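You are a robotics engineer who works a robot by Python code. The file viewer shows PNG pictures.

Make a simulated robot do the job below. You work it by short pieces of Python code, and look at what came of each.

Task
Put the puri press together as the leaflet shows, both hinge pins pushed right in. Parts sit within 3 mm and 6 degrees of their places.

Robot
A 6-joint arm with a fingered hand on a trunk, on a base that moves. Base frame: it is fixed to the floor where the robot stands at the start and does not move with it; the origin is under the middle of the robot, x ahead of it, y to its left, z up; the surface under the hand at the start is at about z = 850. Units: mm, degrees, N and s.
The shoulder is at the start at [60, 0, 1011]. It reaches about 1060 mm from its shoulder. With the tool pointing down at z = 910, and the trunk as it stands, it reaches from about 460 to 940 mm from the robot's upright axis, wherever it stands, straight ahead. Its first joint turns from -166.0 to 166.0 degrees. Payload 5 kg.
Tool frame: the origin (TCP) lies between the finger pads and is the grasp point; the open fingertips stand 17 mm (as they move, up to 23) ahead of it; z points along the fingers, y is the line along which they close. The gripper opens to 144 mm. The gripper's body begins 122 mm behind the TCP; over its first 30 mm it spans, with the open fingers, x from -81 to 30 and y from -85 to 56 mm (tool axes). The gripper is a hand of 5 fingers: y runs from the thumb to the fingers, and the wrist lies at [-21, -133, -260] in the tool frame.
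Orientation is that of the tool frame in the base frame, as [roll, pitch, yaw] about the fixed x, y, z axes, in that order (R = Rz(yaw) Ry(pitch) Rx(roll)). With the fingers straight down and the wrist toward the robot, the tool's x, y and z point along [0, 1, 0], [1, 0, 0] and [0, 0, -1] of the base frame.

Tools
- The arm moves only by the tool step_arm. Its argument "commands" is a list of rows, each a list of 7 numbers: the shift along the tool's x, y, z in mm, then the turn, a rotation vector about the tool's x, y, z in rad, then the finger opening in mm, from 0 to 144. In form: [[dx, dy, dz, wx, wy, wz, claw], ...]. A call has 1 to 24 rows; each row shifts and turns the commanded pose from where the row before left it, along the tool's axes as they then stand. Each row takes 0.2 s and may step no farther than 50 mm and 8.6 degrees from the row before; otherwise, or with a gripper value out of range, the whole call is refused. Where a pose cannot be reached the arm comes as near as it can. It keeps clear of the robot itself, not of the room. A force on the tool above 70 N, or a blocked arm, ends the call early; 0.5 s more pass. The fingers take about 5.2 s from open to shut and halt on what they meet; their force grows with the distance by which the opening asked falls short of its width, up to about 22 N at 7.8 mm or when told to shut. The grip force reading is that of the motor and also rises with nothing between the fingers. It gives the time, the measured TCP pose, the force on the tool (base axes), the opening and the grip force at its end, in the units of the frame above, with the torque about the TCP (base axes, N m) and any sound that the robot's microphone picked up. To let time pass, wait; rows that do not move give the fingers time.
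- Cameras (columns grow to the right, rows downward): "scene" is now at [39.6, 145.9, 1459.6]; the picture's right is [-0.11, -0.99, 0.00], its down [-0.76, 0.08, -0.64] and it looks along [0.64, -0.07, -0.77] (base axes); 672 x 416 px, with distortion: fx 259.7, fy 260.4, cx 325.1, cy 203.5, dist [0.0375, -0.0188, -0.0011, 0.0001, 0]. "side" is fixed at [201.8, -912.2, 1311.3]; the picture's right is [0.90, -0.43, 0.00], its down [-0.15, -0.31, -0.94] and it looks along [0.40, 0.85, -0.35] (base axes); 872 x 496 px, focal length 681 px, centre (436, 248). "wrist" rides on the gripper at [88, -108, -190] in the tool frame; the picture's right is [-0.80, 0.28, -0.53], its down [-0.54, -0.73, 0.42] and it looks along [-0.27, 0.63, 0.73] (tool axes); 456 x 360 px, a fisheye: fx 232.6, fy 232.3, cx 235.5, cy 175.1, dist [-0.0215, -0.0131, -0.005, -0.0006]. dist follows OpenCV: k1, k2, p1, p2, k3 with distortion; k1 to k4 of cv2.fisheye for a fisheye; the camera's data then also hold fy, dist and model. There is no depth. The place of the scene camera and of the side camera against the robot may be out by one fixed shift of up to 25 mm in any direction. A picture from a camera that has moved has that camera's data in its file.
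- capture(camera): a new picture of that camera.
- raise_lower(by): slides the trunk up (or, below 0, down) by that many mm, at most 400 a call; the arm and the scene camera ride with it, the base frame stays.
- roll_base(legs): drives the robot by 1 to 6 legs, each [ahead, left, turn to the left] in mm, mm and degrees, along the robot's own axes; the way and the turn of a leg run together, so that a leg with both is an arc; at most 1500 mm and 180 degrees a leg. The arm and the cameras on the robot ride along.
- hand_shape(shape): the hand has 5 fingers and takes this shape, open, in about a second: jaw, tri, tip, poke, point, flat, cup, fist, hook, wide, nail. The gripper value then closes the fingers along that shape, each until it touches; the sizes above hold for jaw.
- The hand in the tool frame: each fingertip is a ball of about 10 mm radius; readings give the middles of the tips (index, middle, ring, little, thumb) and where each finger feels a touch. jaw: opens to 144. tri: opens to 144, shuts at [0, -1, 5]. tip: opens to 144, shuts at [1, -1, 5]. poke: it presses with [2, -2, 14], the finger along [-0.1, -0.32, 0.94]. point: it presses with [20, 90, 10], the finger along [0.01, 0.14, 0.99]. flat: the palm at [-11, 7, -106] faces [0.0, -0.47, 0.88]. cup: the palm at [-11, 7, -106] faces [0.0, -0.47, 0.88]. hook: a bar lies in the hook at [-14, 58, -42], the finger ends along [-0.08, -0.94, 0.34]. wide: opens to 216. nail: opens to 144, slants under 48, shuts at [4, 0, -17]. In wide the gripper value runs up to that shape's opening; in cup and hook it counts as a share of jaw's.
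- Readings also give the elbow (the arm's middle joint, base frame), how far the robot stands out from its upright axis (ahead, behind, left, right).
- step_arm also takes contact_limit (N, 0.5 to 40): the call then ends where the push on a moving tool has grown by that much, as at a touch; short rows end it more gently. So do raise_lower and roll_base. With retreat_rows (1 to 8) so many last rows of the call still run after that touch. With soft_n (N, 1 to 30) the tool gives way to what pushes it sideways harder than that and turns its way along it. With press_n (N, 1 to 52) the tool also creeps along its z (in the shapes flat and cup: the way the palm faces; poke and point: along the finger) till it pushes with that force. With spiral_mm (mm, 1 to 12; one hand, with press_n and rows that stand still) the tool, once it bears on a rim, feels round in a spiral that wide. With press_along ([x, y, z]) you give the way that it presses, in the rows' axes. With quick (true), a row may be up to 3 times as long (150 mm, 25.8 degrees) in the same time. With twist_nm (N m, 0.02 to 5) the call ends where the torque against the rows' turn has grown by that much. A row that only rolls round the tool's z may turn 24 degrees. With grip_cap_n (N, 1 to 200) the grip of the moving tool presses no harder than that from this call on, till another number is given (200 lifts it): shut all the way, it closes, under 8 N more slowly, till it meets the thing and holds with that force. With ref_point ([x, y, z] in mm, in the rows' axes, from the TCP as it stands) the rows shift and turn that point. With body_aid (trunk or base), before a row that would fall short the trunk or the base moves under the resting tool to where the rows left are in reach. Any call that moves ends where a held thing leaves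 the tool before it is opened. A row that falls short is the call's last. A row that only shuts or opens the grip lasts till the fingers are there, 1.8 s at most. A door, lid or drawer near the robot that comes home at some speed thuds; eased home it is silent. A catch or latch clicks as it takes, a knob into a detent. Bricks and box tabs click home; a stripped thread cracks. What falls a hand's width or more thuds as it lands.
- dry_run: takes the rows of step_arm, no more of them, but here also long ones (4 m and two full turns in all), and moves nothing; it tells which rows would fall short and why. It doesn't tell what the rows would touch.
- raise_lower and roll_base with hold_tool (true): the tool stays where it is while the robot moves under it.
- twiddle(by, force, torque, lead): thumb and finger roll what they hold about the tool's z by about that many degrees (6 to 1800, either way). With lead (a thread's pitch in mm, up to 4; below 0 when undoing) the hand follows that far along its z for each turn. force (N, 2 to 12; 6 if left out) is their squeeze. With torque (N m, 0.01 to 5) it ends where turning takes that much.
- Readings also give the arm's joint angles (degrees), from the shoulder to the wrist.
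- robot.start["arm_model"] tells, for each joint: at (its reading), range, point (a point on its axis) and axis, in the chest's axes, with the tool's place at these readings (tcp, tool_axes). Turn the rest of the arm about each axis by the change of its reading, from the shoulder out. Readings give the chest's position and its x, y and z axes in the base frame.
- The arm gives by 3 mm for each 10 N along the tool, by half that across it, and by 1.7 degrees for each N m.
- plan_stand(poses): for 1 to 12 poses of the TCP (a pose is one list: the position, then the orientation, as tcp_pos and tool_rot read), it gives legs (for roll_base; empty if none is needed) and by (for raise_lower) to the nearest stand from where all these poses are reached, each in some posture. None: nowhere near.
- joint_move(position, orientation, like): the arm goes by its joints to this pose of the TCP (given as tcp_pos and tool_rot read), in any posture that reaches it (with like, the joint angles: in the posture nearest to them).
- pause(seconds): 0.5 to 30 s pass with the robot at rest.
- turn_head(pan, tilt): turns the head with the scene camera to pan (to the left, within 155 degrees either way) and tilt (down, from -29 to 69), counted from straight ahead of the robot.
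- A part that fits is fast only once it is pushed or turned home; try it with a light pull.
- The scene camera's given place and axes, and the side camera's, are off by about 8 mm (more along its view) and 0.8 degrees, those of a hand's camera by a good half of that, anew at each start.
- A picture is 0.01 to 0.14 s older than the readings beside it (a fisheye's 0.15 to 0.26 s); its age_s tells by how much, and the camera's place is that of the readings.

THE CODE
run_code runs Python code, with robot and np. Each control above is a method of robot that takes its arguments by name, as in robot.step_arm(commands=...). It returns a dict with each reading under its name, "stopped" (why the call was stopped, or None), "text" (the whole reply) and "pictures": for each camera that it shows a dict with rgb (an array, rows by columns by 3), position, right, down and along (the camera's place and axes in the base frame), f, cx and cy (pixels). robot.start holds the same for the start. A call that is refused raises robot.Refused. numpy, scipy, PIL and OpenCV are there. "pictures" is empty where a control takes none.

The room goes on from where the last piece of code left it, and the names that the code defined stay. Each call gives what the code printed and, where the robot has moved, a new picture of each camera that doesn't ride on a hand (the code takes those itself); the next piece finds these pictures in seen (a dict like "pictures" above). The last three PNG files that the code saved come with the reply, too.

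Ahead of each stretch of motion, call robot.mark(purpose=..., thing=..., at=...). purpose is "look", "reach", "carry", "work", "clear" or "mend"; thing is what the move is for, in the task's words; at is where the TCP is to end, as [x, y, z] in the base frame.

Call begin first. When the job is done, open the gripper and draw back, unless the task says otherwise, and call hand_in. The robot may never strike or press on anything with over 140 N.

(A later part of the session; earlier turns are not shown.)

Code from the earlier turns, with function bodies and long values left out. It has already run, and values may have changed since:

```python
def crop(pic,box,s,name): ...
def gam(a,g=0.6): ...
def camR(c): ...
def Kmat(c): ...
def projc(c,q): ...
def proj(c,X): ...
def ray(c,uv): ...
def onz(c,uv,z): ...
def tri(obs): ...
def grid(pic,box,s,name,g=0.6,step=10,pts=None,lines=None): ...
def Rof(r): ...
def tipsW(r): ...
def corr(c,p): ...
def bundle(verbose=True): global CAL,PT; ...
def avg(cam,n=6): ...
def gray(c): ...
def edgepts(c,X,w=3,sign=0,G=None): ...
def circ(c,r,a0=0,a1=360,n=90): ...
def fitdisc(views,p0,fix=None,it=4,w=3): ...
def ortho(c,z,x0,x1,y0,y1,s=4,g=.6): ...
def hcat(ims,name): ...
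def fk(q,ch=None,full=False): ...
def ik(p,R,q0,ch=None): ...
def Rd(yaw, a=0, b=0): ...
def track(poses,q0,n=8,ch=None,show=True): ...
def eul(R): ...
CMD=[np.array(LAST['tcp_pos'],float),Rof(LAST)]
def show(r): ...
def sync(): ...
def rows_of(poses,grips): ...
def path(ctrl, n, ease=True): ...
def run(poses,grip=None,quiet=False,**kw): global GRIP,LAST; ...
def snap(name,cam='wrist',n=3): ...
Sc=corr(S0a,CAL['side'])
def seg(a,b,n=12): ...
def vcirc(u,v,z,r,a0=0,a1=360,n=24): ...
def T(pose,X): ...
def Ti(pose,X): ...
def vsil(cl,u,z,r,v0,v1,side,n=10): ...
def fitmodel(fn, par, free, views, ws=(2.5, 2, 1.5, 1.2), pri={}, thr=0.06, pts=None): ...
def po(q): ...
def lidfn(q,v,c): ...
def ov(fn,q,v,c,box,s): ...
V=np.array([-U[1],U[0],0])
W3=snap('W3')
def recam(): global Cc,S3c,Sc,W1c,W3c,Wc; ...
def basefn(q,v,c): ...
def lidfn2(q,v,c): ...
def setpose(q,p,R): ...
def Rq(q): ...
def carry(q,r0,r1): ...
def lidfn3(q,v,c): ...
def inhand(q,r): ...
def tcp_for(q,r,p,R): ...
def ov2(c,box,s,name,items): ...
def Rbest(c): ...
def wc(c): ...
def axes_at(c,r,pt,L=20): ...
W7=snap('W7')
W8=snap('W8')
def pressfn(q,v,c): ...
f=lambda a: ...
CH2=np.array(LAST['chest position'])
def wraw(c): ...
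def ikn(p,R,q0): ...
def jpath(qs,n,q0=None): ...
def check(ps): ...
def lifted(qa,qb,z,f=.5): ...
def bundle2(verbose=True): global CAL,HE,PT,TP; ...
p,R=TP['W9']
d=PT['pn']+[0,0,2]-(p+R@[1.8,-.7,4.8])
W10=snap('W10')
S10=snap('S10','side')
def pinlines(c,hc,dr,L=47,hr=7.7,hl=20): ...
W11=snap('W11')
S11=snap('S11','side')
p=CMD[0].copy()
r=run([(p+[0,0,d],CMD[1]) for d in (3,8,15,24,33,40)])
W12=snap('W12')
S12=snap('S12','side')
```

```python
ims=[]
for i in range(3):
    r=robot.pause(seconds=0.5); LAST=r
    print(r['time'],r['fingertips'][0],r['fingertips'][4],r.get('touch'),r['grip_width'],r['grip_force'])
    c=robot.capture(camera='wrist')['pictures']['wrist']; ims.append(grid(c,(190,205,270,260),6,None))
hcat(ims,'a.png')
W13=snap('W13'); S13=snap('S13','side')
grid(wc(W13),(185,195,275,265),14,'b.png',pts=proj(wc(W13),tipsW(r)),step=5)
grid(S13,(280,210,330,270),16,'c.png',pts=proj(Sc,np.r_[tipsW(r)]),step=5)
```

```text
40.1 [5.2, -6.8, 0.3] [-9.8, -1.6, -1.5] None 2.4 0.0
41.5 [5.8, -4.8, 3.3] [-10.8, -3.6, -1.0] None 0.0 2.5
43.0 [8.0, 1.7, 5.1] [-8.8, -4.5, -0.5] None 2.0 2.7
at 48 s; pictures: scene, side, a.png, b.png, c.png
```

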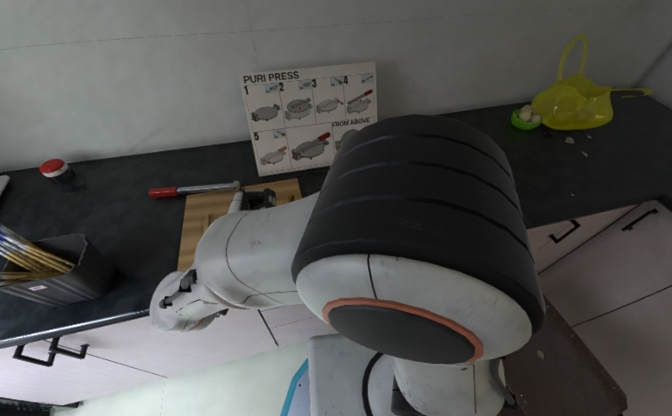

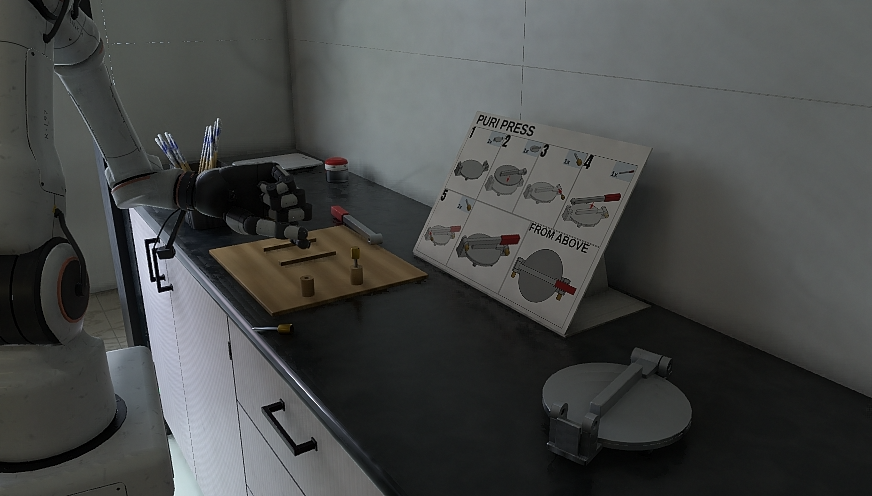

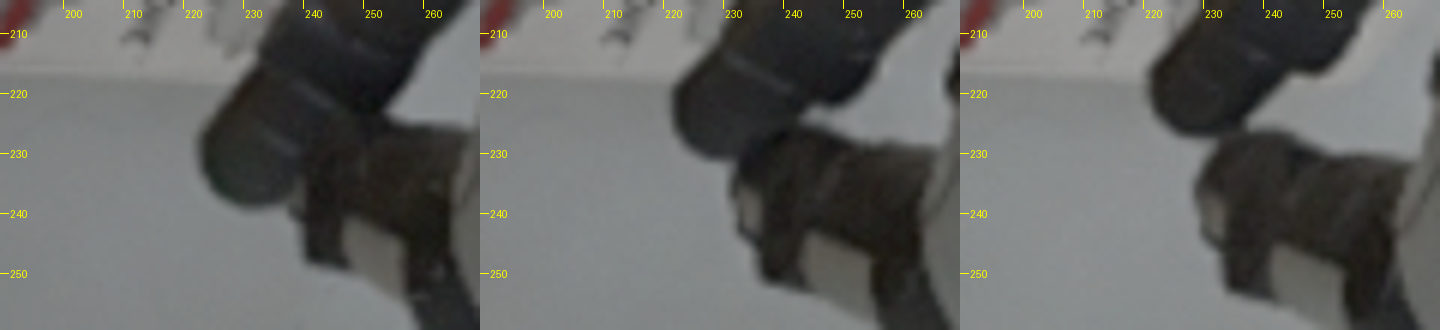

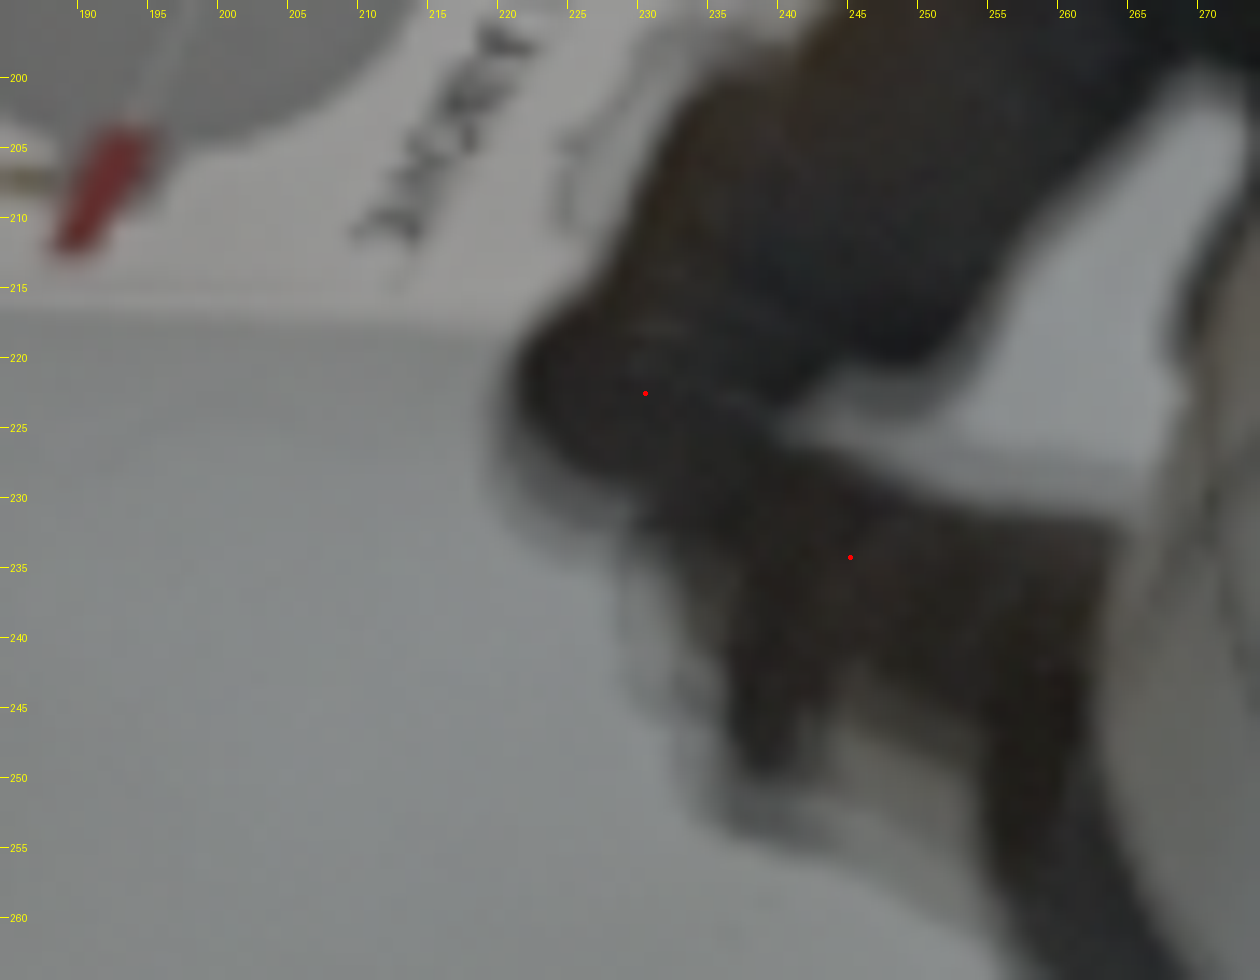

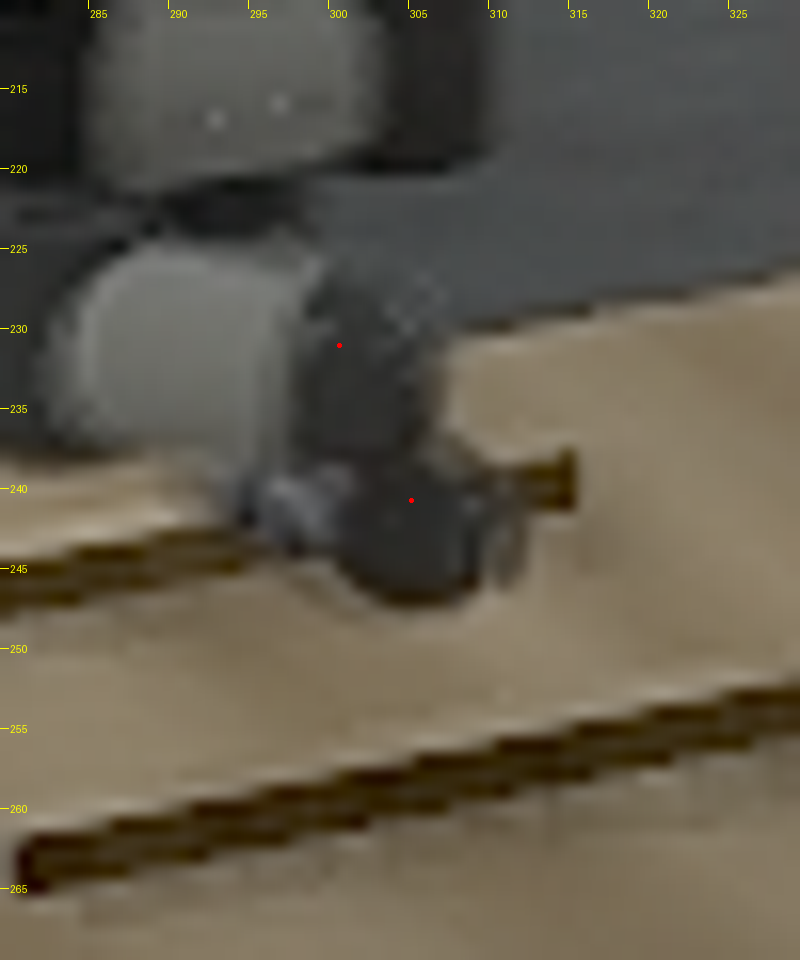

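```python
robot.mark(purpose='mend',thing='first hinge pin, fallen on the counter',at=[385,25,870])
r=run([(CMD[0],CMD[1])],grip=30)
S14=snap('S14','side'); W14=snap('W14')
a=robot.capture(camera='side')['pictures']['side']['rgb']
print(np.abs(a-S14['rgb'])[315:345,240:305].max(), np.abs(S13['rgb']-S14['rgb'])[315:345,240:305].max())
grid(S14,(235,300,315,350),16,'a.png',step=5); grid(W14,(0,150,300,360),4.5,'b.png')
print(onz(Sc,(285.5,328.5),860.5),onz(Sc,(252,328.5),856))
```

```text
dev [-1.71  1.28 -2.14] [-0.22 -0.01  0.01]
time: 49.7
tcp_pos: [452.9, 135.6, 958.8]
tool_rot: [-179.6, 78.2, 115.4]
ft_force: [-0.1, 0.7, -0.4]
mean force: [0.05, 0.11, -0.1]
moment: [0.02, -0.01, 0.0]
grip_width: 32.0
grip_force: 0.1
shape: tip
fingertips: [[2.0, 25.3, 5.7], [-11.5, -4.7, -67.5], [-34.3, -10.1, -78.7], [-52.3, -11.8, -86.9], [-1.5, -27.9, 3.3]]
joint angles: [-68.3, 14.5, 0.0, 129.9, -112.2, 103.4, 29.3]
elbow: [125.5, 56.2, 1343.3]
joints allow a turn about the tool's z of: [60.0, -150.0]
trunk travel left (down, up): [-420.0, 170.0]
robot x, y, heading: [17.0, -63.3, 0.2]
stands out: [476.0, 319.0, 434.0, 319.0]
chest position: [19.1, -63.1, 1010.6]
chest axes: [[1.0, -0.0001, -0.0002], [0.0001, 1.0, -0.0014], [0.0002, 0.0014, 1.0]]
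head pan, tilt: [-6.1, 50.2]
3.0 162.0
[388.68  17.26 860.5 ] [345.79  47.23 856.  ]
at 50 s; pictures: scene, side, a.png, b.png
```

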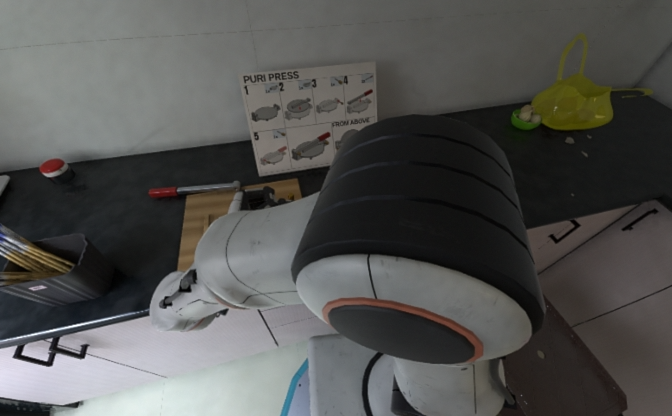

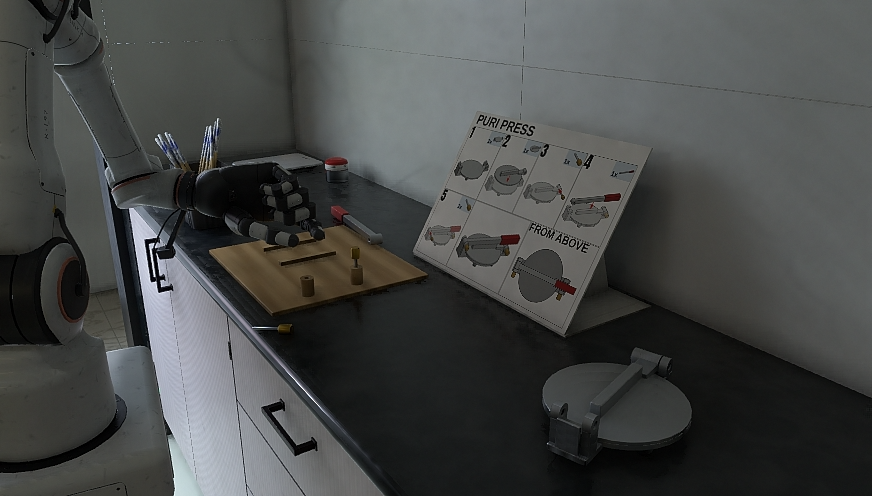

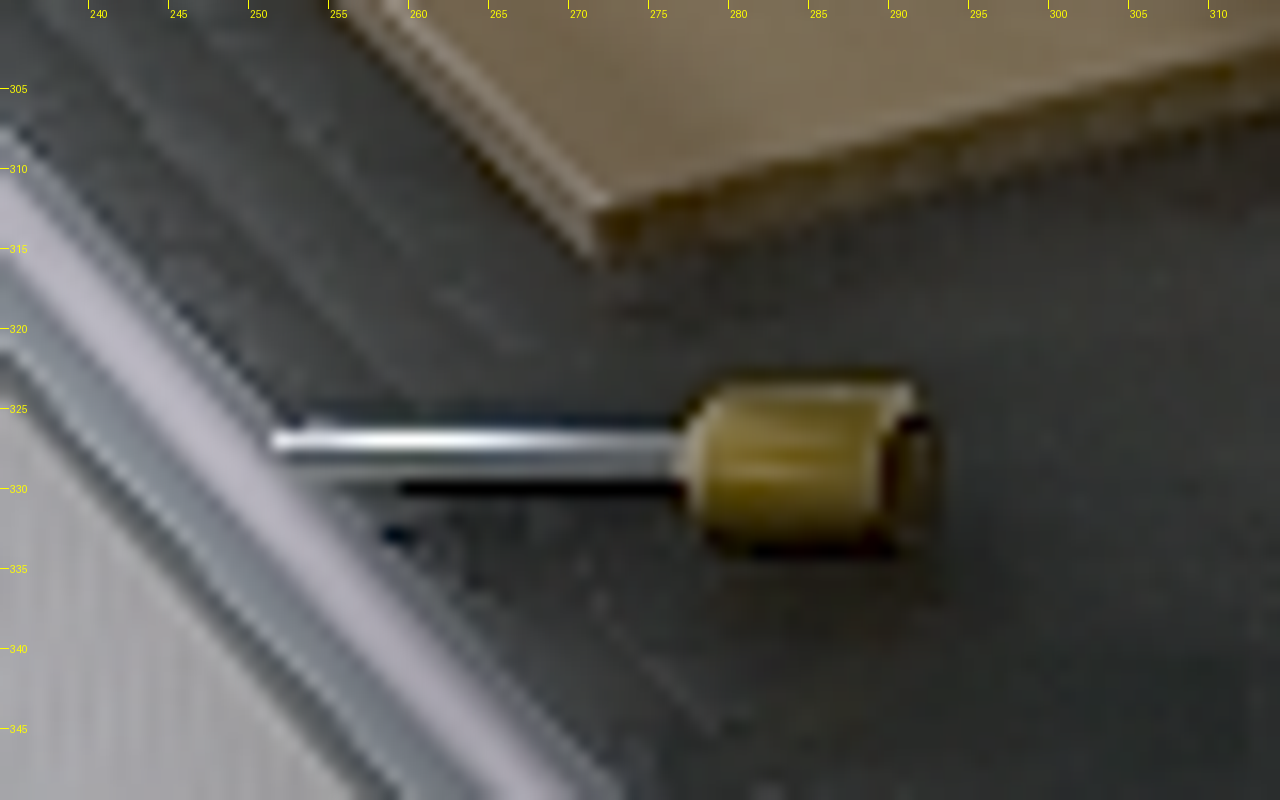

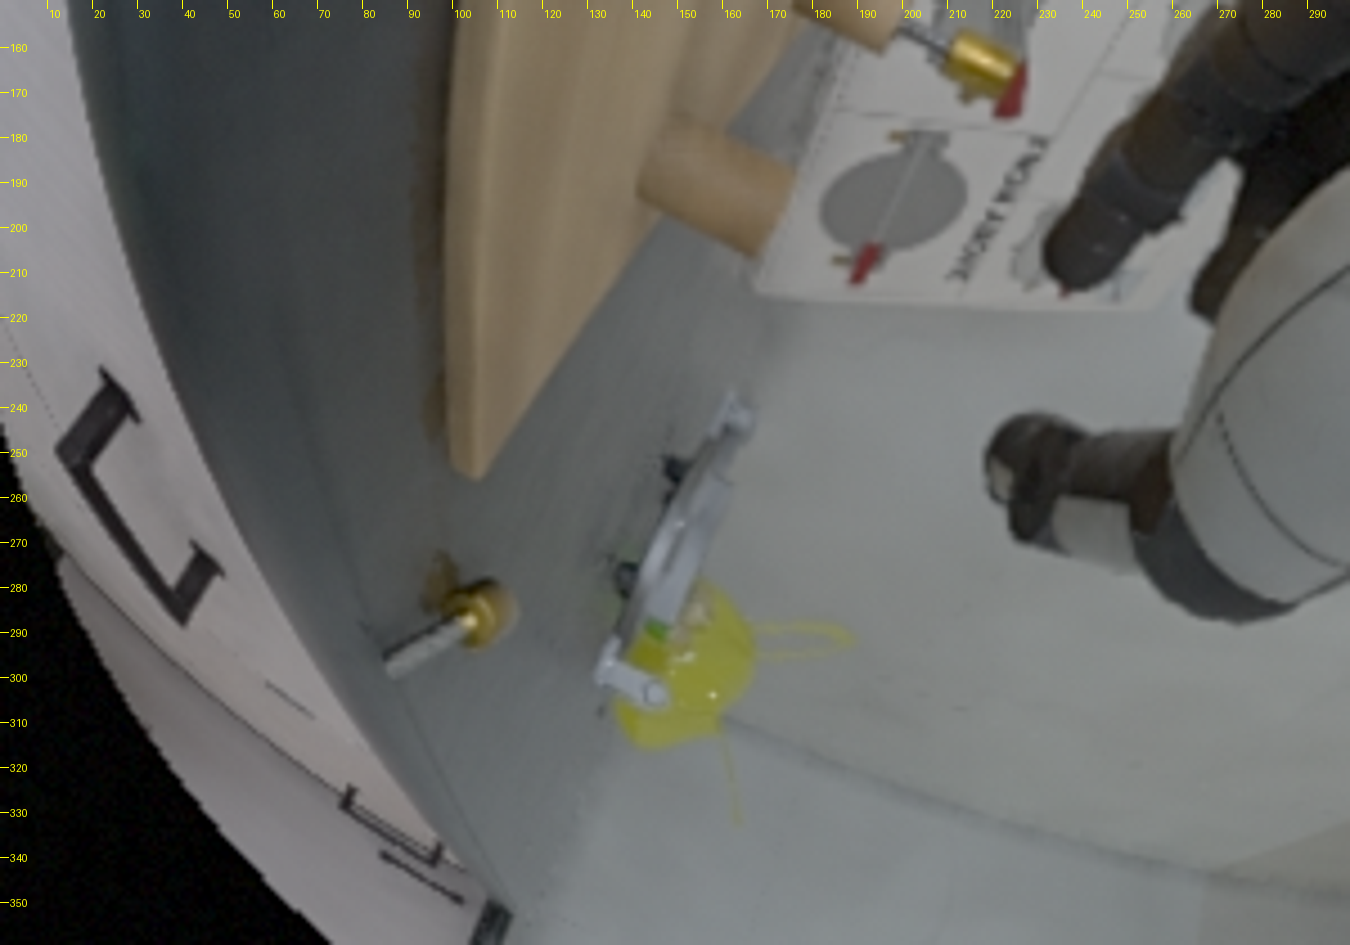

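```python
W14c=wc(W14)
hc,e1=tri([(Sc,(285,328.6)),(W14c,(106,285.7))]); tp_,e2=tri([(Sc,(251.3,327.7)),(W14c,(85.8,298))])
print(hc,e1,tp_,e2,np.linalg.norm(tp_-hc)); yawP=np.degrees(np.arctan2(*(tp_-hc)[1::-1])); print(yawP)
for dz in (0,-60,-80,-100):
    for z in (970,865):
        print(dz,z,ik(np.r_[hc[:2],z],Rd(yawP),[5,-30,0,140,40,60,-100],CH2+[0,0,dz]))
H1=(PT['ll']+PT['lr'])/2
for dz in (0,60,120):
    for b in (0,10): print(dz,b,ik(H1-88*V+[0,0,-8],Rd(115.2,0,-b),[40,60,0,40,20,80,-90],CH2+[0,0,dz]))
qa=ikn(np.r_[hc[:2],975],Rd(yawP),[5,-30,0,140,40,60,-100])
qn=ikn(CMD[0],CMD[1],LAST['joint angles'])
ps=jpath([lifted(qn,qa,1040,.3),lifted(qn,qa,1030,.75),qa],18); check(ps)
print(robot.dry_run(commands=rows_of(ps,[30]*len(ps)))['text'])
```

```text
[388.26  20.39 858.53] [array([-0.21,  0.28]), array([ 0.39, -0.1 ])] [346.57  54.74 854.22] [array([ 0.31, -0.29]), array([-0.51,  0.21])] 54.19046914531336
140.50811097945433
0 970 (array([  7.25, -32.69,   0.  , 142.14,  20.6 ,  64.86, -93.47]), np.float64(5.180128688688698e-13), np.float64(1.234930124724748))
0 865 (array([   6.82,  -18.46,    0.  ,  147.  ,   33.19,   51.21, -103.86]), np.float64(18.594209213950958), np.float64(1.2199502473604151))
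-60 970 (array([  7.25, -34.66,   0.  , 134.85,  14.28,  73.96, -90.05]), np.float64(1.2194294196532725e-13), np.float64(1.3064328389819388))
-60 865 (array([  7.25, -29.66,   0.  , 146.85,  26.67,  57.74, -97.55]), np.float64(1.6633769231679206e-09), np.float64(1.1775700786560916))
-80 970 (array([  7.25, -34.87,   0.  , 132.2 ,  12.47,  76.89, -89.25]), np.float64(8.092882743969574e-13), np.float64(1.3290700290963797))
-80 865 (array([  7.25, -31.19,   0.  , 144.85,  23.79,  60.93, -95.53]), np.float64(2.8234059989900665e-13), np.float64(1.2034327207458664))
-100 970 (array([  7.25, -34.91,   0.  , 129.44,  10.75,  79.79, -88.59]), np.float64(1.3579306842032336e-13), np.float64(1.3512045021269072))
-100 865 (array([  7.25, -32.43,   0.  , 142.7 ,  21.21,  64.08, -93.84]), np.float64(1.0764096535353282e-10), np.float64(1.2287098630926465))
0 0 (array([ 32.7 ,  63.  ,   0.  ,  32.68,  11.46,  78.69, -89.02]), np.float64(1.2653574617720202e-13), np.float64(0.5438248737492581))
0 10 (array([ 35.6 ,  56.4 ,   0.  ,  48.29,  29.29,  69.07, -99.82]), np.float64(1.648012199110705e-11), np.float64(0.8847321847943453))
60 0 (array([ 32.7 ,  64.59,   0.  ,  38.17,  15.95,  71.49, -91.02]), np.float64(3.3811827898772075e-13), np.float64(0.6698768527826641))
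60 10 (array([  35.6 ,   59.73,    0.  ,   50.85,   33.72,   64.44, -103.69]), np.float64(3.480732162059022e-13), np.float64(0.9235504184098046))
120 0 (array([ 32.7 ,  68.25,   0.  ,  39.91,  19.66,  66.2 , -93.07]), np.float64(1.000593841913858e-10), np.float64(0.7076835140706411))
120 10 (array([  35.6 ,   64.35,    0.  ,   51.1 ,   37.7 ,   60.87, -107.38]), np.float64(1.9919497127693734e-13), np.float64(0.917118699051141))
max step 37.27778338738656 10.77475515699399
[451. 110. 971.] [-163.   77.  127.] minz 919 leaflet plane 226
[431.  49. 995.] [-130.   70.  148.] minz 969 leaflet plane 260
[ 394.   -5. 1011.] [-118.   54.  150.] minz 976 leaflet plane 297
[ 351.  -36. 1019.] [-117.   35.  145.] minz 969 leaflet plane 328
[ 314.  -38. 1018.] [-124.   15.  141.] minz 961 leaflet plane 348
[ 301.  -14. 1008.] [-138.   -1.  140.] minz 956 leaflet plane 346
[323.  15. 992.] [-157.   -7.  144.] minz 954 leaflet plane 321
[369.  25. 979.] [-175.   -3.  143.] minz 958 leaflet plane 289
[388.  20. 975.] [180.  -0. 141.] minz 959 leaflet plane 278
would fall short: row 17, 18 (row 17: the arm would meet the robot's body; short by 10.0 mm and 3.0 degrees; the last pose is in reach with the trunk moved by -350.0 mm; with body_aid the robot looks for a place from which the rows are in reach)
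fingertips at the last pose, as now bent (base frame): [[402.0, 43.0, 967.0], [393.0, 10.0, 1040.0], [408.0, -8.0, 1052.0], [419.0, -20.0, 1060.0], [371.0, 0.0, 970.0]]
at 50 s; pictures: scene, side
```

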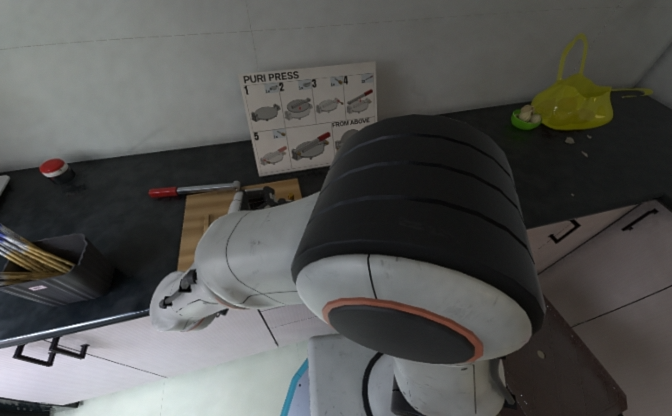

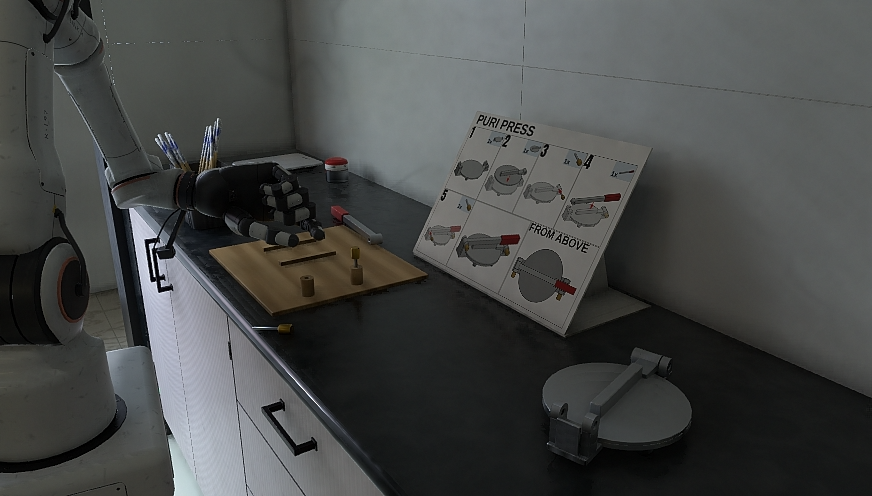

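```python
for uv in [(385,358),(396,310)]: print('shelf foot',onz(wc(W3),uv,0))
grid(W8,(250,220,456,360),6,'a.png',step=20); grid(W7,(250,220,456,360),6,'b.png',step=20)
for dx in (-40,-60,-80):
    for z in (920,855): print(dx,z,ik(np.r_[hc[:2],z],Rd(yawP),[5,-30,0,140,40,60,-100],CH2+[dx,0,0]))
for dx in (50,70):
    ps=[(np.array([470,60,1010.]),Rd(120,-40,-20)),(np.r_[hc[:2],940]+[dx,0,0],Rd(yawP)),(np.r_[hc[:2],850]+[dx,0,0],Rd(yawP))]
    print(robot.dry_run(commands=rows_of(ps,[30]*len(ps)))['text'])
```

```text
shelf foot [-2117.48 -1470.99     0.  ]
shelf foot [-1898.98 -2151.09     0.  ]
-40 920 (array([  6.22, -21.25,   0.  , 141.79,  29.73,  54.08, -98.65]), np.float64(3.400144226436466e-13), np.float64(1.2420466831340544))
-40 855 (array([   6.22,  -13.93,    0.  ,  146.48,   42.42,   44.69, -109.41]), np.float64(4.304044274766766e-13), np.float64(1.1283466273699445))
-60 920 (array([  5.81, -17.55,   0.  , 138.89,  30.53,  53.1 , -98.79]), np.float64(3.5324201746240676e-13), np.float64(1.2700692327908156))
-60 855 (array([   5.81,  -10.43,    0.  ,  143.37,   43.03,   44.13, -109.48]), np.float64(2.5415306008898226e-13), np.float64(1.1420400013771517))
-80 920 (array([  5.45, -14.01,   0.  , 135.91,  31.11,  52.37, -98.82]), np.float64(2.637247674215885e-13), np.float64(1.2938268239733095))
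-80 855 (array([   5.45,   -7.11,    0.  ,  140.21,   43.35,   43.77, -109.34]), np.float64(3.74182789292927e-13), np.float64(1.1521206035936773))
would fall short: row 1, 2, 3 (row 1: joint 3 at its end (1 is at the shoulder); short by 29.0 mm and 14.0 degrees; another posture of the arm reaches the last pose; with body_aid the robot looks for a place from which the rows are in reach)
fingertips at the last pose, as now bent (base frame): [[452.0, 43.0, 842.0], [443.0, 10.0, 915.0], [458.0, -8.0, 927.0], [469.0, -20.0, 935.0], [421.0, 0.0, 845.0]]
would fall short: row 1, 2, 3 (row 1: joint 3 at its end (1 is at the shoulder); short by 29.0 mm and 14.0 degrees; another posture of the arm reaches the last pose; with body_aid the robot looks for a place from which the rows are in reach)
fingertips at the last pose, as now bent (base frame): [[472.0, 43.0, 842.0], [463.0, 10.0, 915.0], [478.0, -8.0, 927.0], [490.0, -21.0, 935.0], [442.0, 0.0, 845.0]]
at 50 s; pictures: scene, side, a.png, b.png
```

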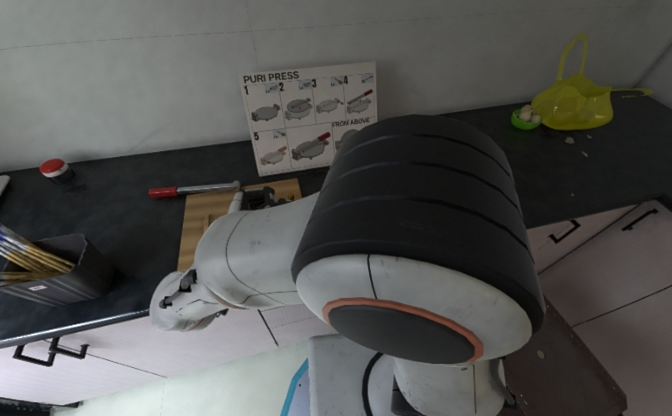

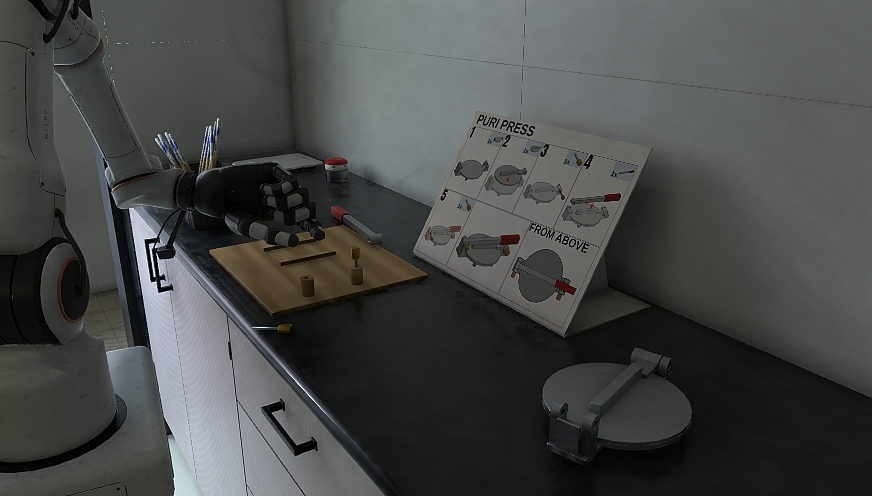

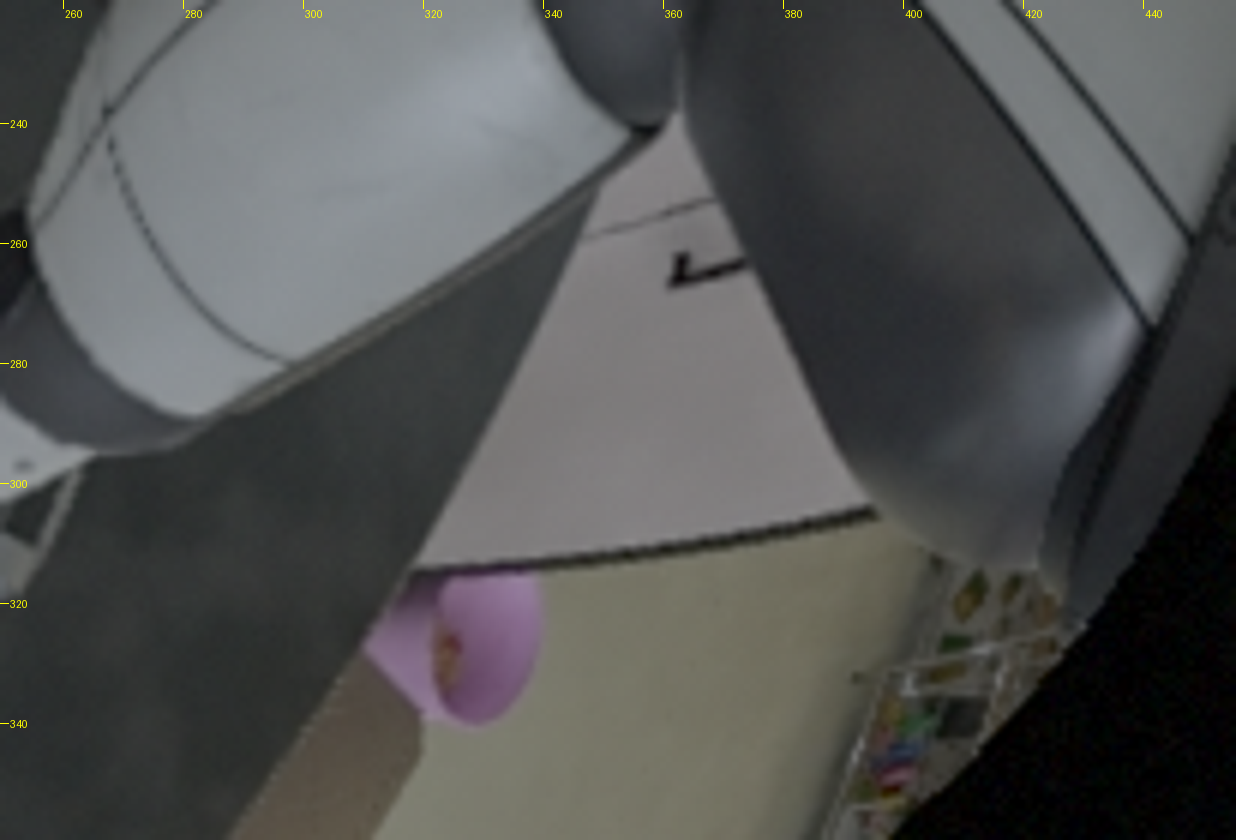

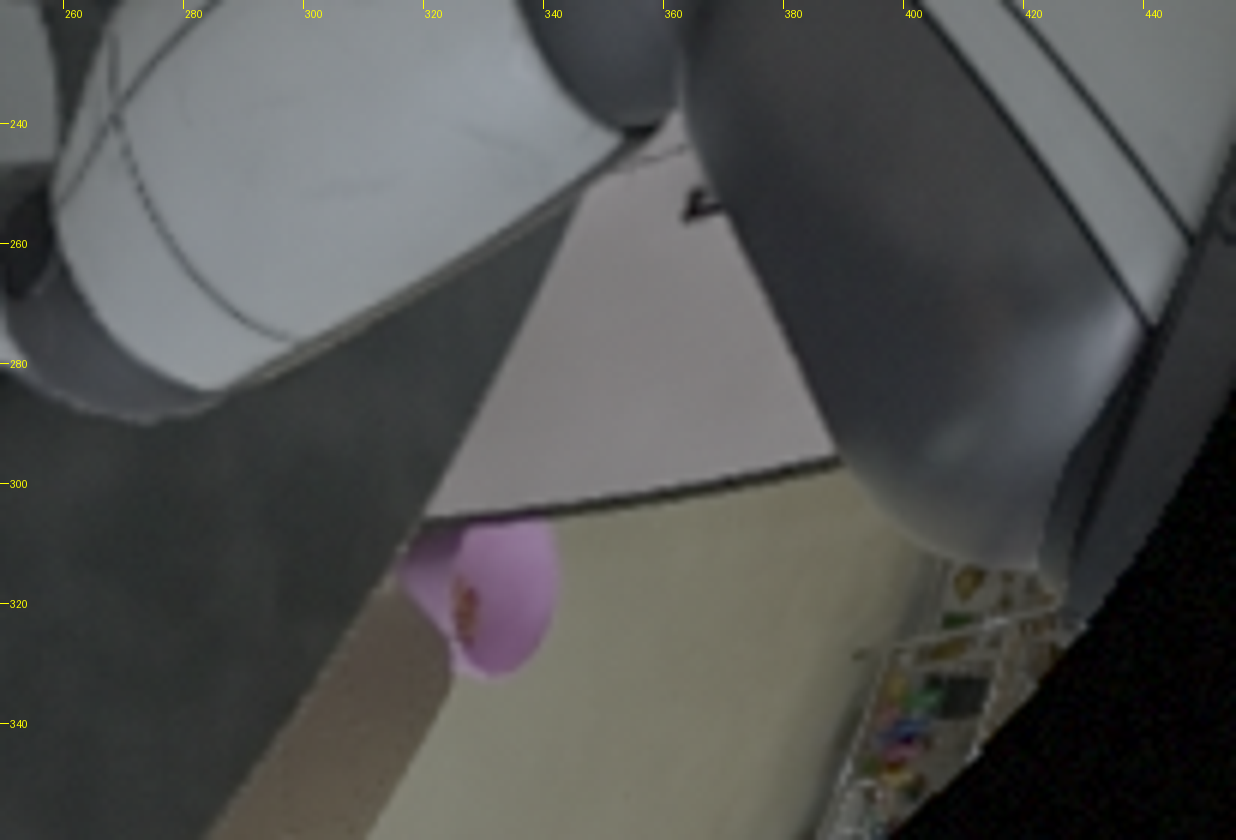

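```python
qa=ikn(np.r_[hc[:2],955]+[75,0,0],Rd(yawP),[5,-30,0,140,40,60,-100])
ps=jpath([lifted(qn,qa,1035,.3),lifted(qn,qa,1015,.75),qa],23); check(ps)
t=robot.dry_run(commands=rows_of(ps+[(ps[-1][0]-[0,0,108],ps[-1][1])],[30]*24))['text']; print(t)
if t.startswith('every'):
    r=run(ps,quiet=True); print(r['stopped'])
    r=robot.hand_shape(shape='nail'); GRIP=144; print(r['fingertips'])
    r=robot.roll_base(legs=[[-75,0,0]]); LAST=r; sync(); print(r['text']); CH2=np.array(r['chest position'])
    W15=snap('W15'); S15=snap('S15','side')
    grid(wc(W15),(130,150,330,330),7,'a.png',lines=pinlines(wc(W15),hc,tp_-hc,L=44))
```

```text
max step 27.007420496823016 8.635869433288178
[453. 120. 967.] [-169.   78.  123.] minz 912 leaflet plane 222
[443.  80. 982.] [-139.   74.  144.] minz 945 leaflet plane 240
[421.  35. 997.] [-121.   63.  153.] minz 966 leaflet plane 268
[ 393.    1. 1006.] [-115.   49.  152.] minz 966 leaflet plane 294
[ 365.  -17. 1010.] [-115.   33.  148.] minz 958 leaflet plane 306
[ 343.  -18. 1008.] [-121.   17.  145.] minz 951 leaflet plane 314
[ 336.   -2. 1000.] [-131.    3.  143.] minz 944 leaflet plane 310
[350.  21. 987.] [-145.   -6.  145.] minz 939 leaflet plane 289
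[386.  38. 973.] [-161.   -8.  147.] minz 939 leaflet plane 256
[434.  35. 962.] [-174.   -4.  144.] minz 940 leaflet plane 222
[460.  23. 956.] [-179.   -0.  141.] minz 939 leaflet plane 206
every row is in reach
fingertips at the last pose, as now bent (base frame): [[477.0, 43.0, 839.0], [468.0, 10.0, 912.0], [483.0, -8.0, 924.0], [494.0, -21.0, 932.0], [446.0, -1.0, 842.0]]
dev [-0.96  0.01 -1.6 ] [ 0.22 -0.05  0.19]
None
[[0.1, 81.4, 4.1], [-11.5, -4.7, -67.5], [-34.3, -10.1, -78.7], [-52.3, -11.8, -86.9], [-0.1, -80.9, 4.0]]
time: 57.3
tcp_pos: [389.0, 21.3, 953.8]
tool_rot: [179.9, -0.1, 140.7]
ft_force: [0.9, -0.1, -0.3]
moment: [-0.01, 0.03, 0.02]
grip_width: 137.7
grip_force: 0.0
shape: nail
fingertips: [[0.1, 81.4, 4.1], [-11.5, -4.7, -67.5], [-34.3, -10.1, -78.7], [-52.3, -11.8, -86.9], [0.3, -82.7, 3.3]]
joint angles: [5.8, -17.5, 0.0, 133.8, 26.3, 57.6, -95.7]
elbow: [-65.1, -57.6, 1359.1]
trunk travel left (down, up): [-420.0, 170.0]
robot x, y, heading: [-55.3, -63.0, -0.0]
stands out: [533.0, 319.0, 319.0, 319.0]
chest position: [-54.4, -64.3, 1011.3]
chest axes: [[1.0, 0.0, -0.0008], [0.0, 1.0, -0.0005], [0.0008, 0.0005, 1.0]]
head pan, tilt: [-6.1, 50.2]
at 62 s; pictures: scene, side, a.png
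```

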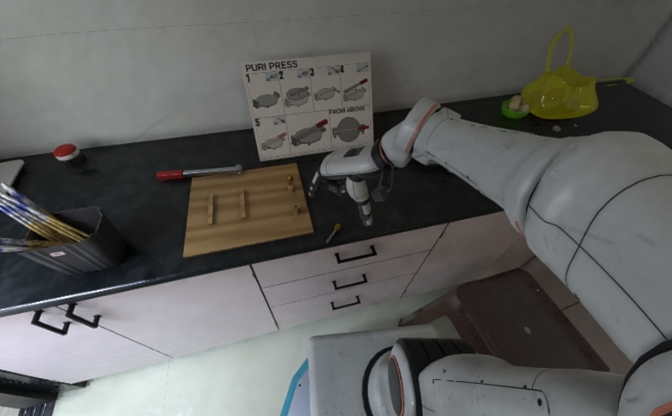

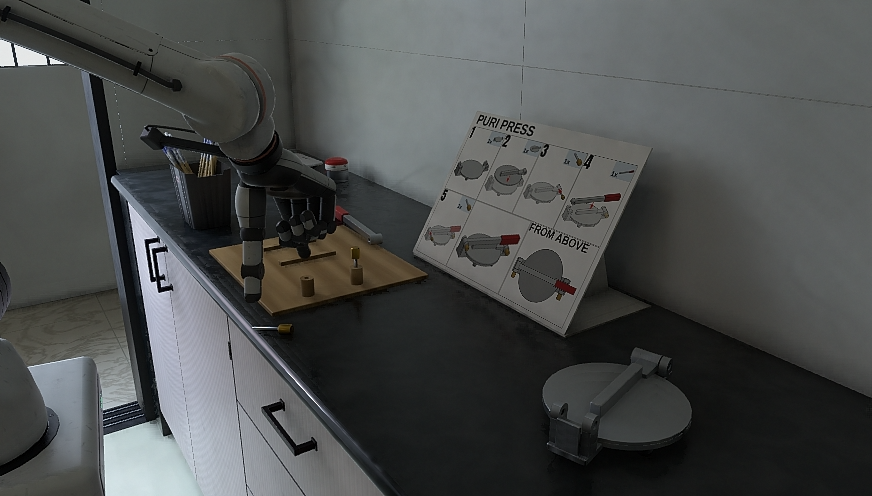

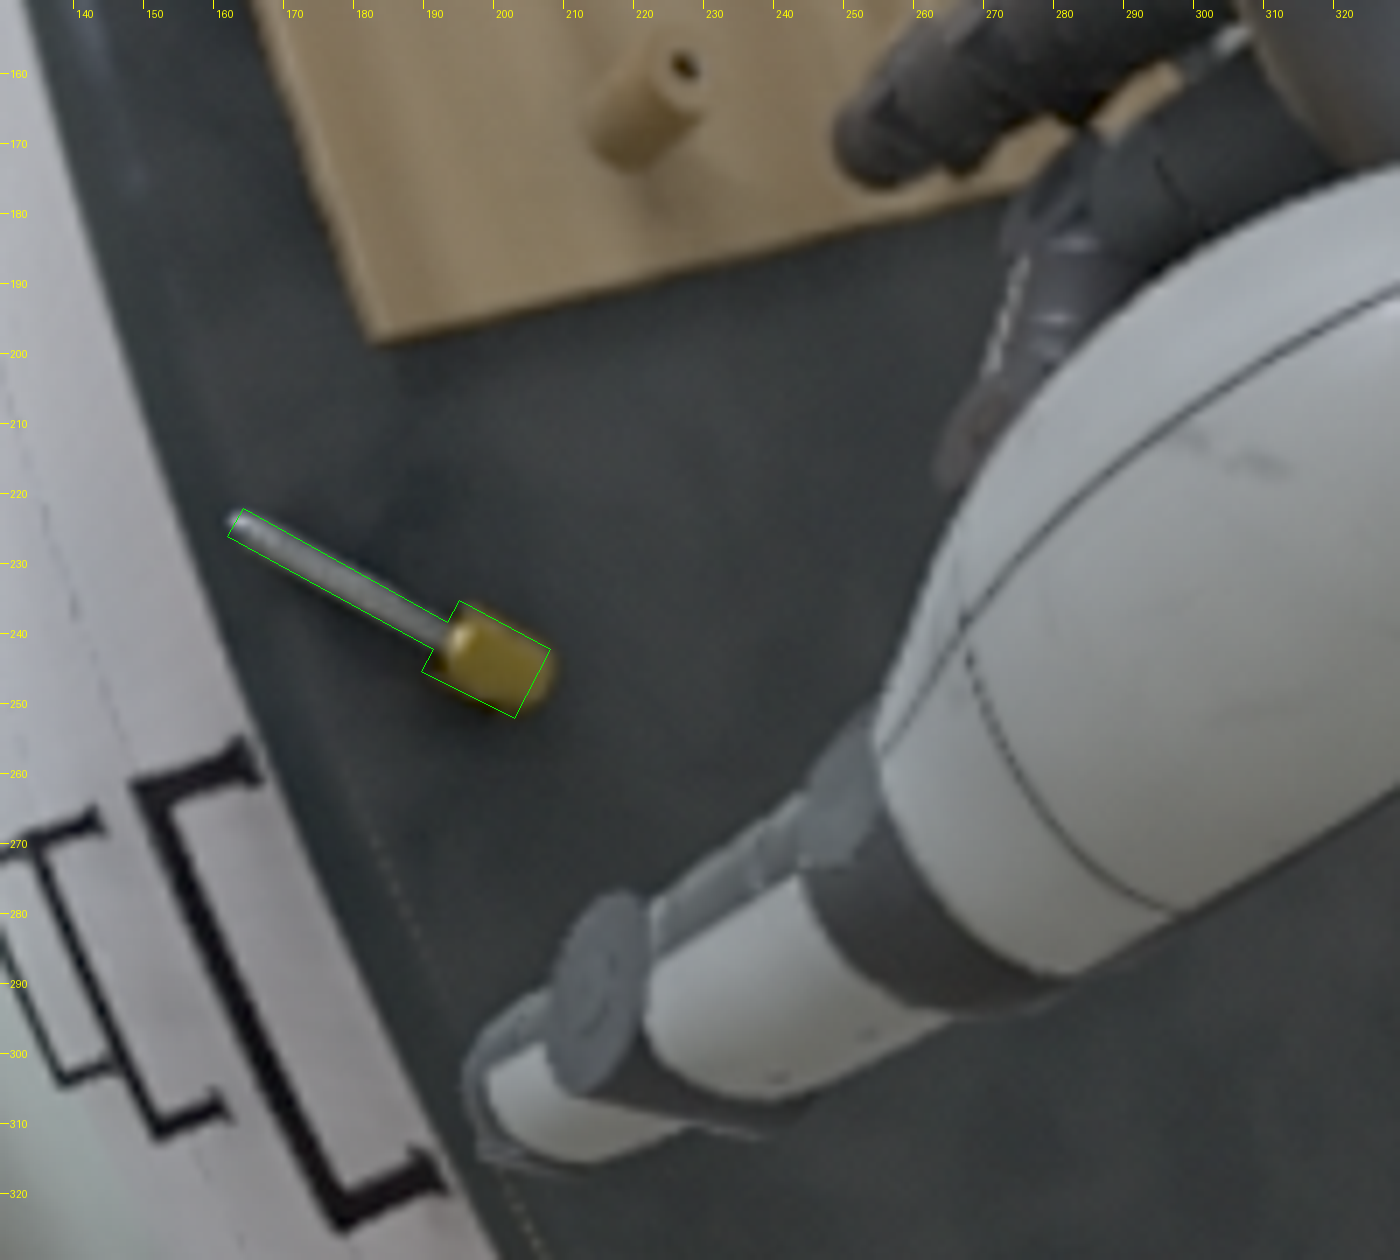

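```python
W15c=wc(W15)
hc,e1=tri([(Sc,(285,328.6)),(W14c,(106,285.7)),(W15c,(200.2,243.8))]); tp_,e2=tri([(Sc,(251.3,327.7)),(W14c,(85.8,298)),(W15c,(162.4,223.3))])
print(hc,e1,tp_,e2,np.linalg.norm(tp_-hc)); yawP=np.degrees(np.arctan2(*(tp_-hc)[1::-1])); print(yawP)
R=Rd(yawP); p=np.r_[hc[:2],885]-R@[3,0,0]
r=run(path([(p,R)],20),grip=27)
W16=snap('W16',n=1); S16=snap('S16','side',n=1)
grid(wc(W16),(150,170,310,300),8,'a.png',lines=pinlines(wc(W16),hc,tp_-hc,L=45),pts=proj(wc(W16),tipsW(r)))
grid(S16,(225,230,335,345),10,'b.png',pts=proj(Sc,tipsW(r)),lines=pinlines(Sc,hc,tp_-hc,L=45))
```

```text
[388.77  20.05 858.77] [array([0.17, 0.16]), array([ 0.75, -0.18]), array([-0.71,  0.18])] [346.33  55.58 854.12] [array([ 0.03, -0.43]), array([-0.76, -0.  ]), array([0.29, 0.14])] 55.54069691194501
140.0656696648921
dev [-2.57 -0.03 -0.5 ] [0.06 0.08 0.23]
time: 70.6
tcp_pos: [388.5, 18.1, 884.5]
tool_rot: [180.0, -0.1, 140.3]
ft_force: [-0.7, 0.2, 0.2]
moment: [0.04, 0.03, 0.0]
grip_width: 26.9
grip_force: 0.1
shape: nail
fingertips: [[4.2, 23.5, -16.4], [-11.9, -5.9, -67.3], [-35.7, -10.3, -78.0], [-52.1, -10.4, -86.5], [2.6, -24.6, -17.4]]
joint angles: [6.1, -11.2, 0.0, 139.0, 37.1, 48.0, -104.2]
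elbow: [-24.6, -61.4, 1363.5]
joints allow a turn about the tool's z of: [20.0, -80.0]
trunk travel left (down, up): [-420.0, 170.0]
robot x, y, heading: [-55.5, -63.1, -0.0]
stands out: [534.0, 319.0, 319.0, 319.0]
chest position: [-55.5, -64.1, 1010.3]
chest axes: [[1.0, 0.0, -0.0004], [0.0, 1.0, -0.0005], [0.0004, 0.0005, 1.0]]
head pan, tilt: [-6.1, 50.2]
at 71 s; pictures: scene, side, a.png, b.png
```

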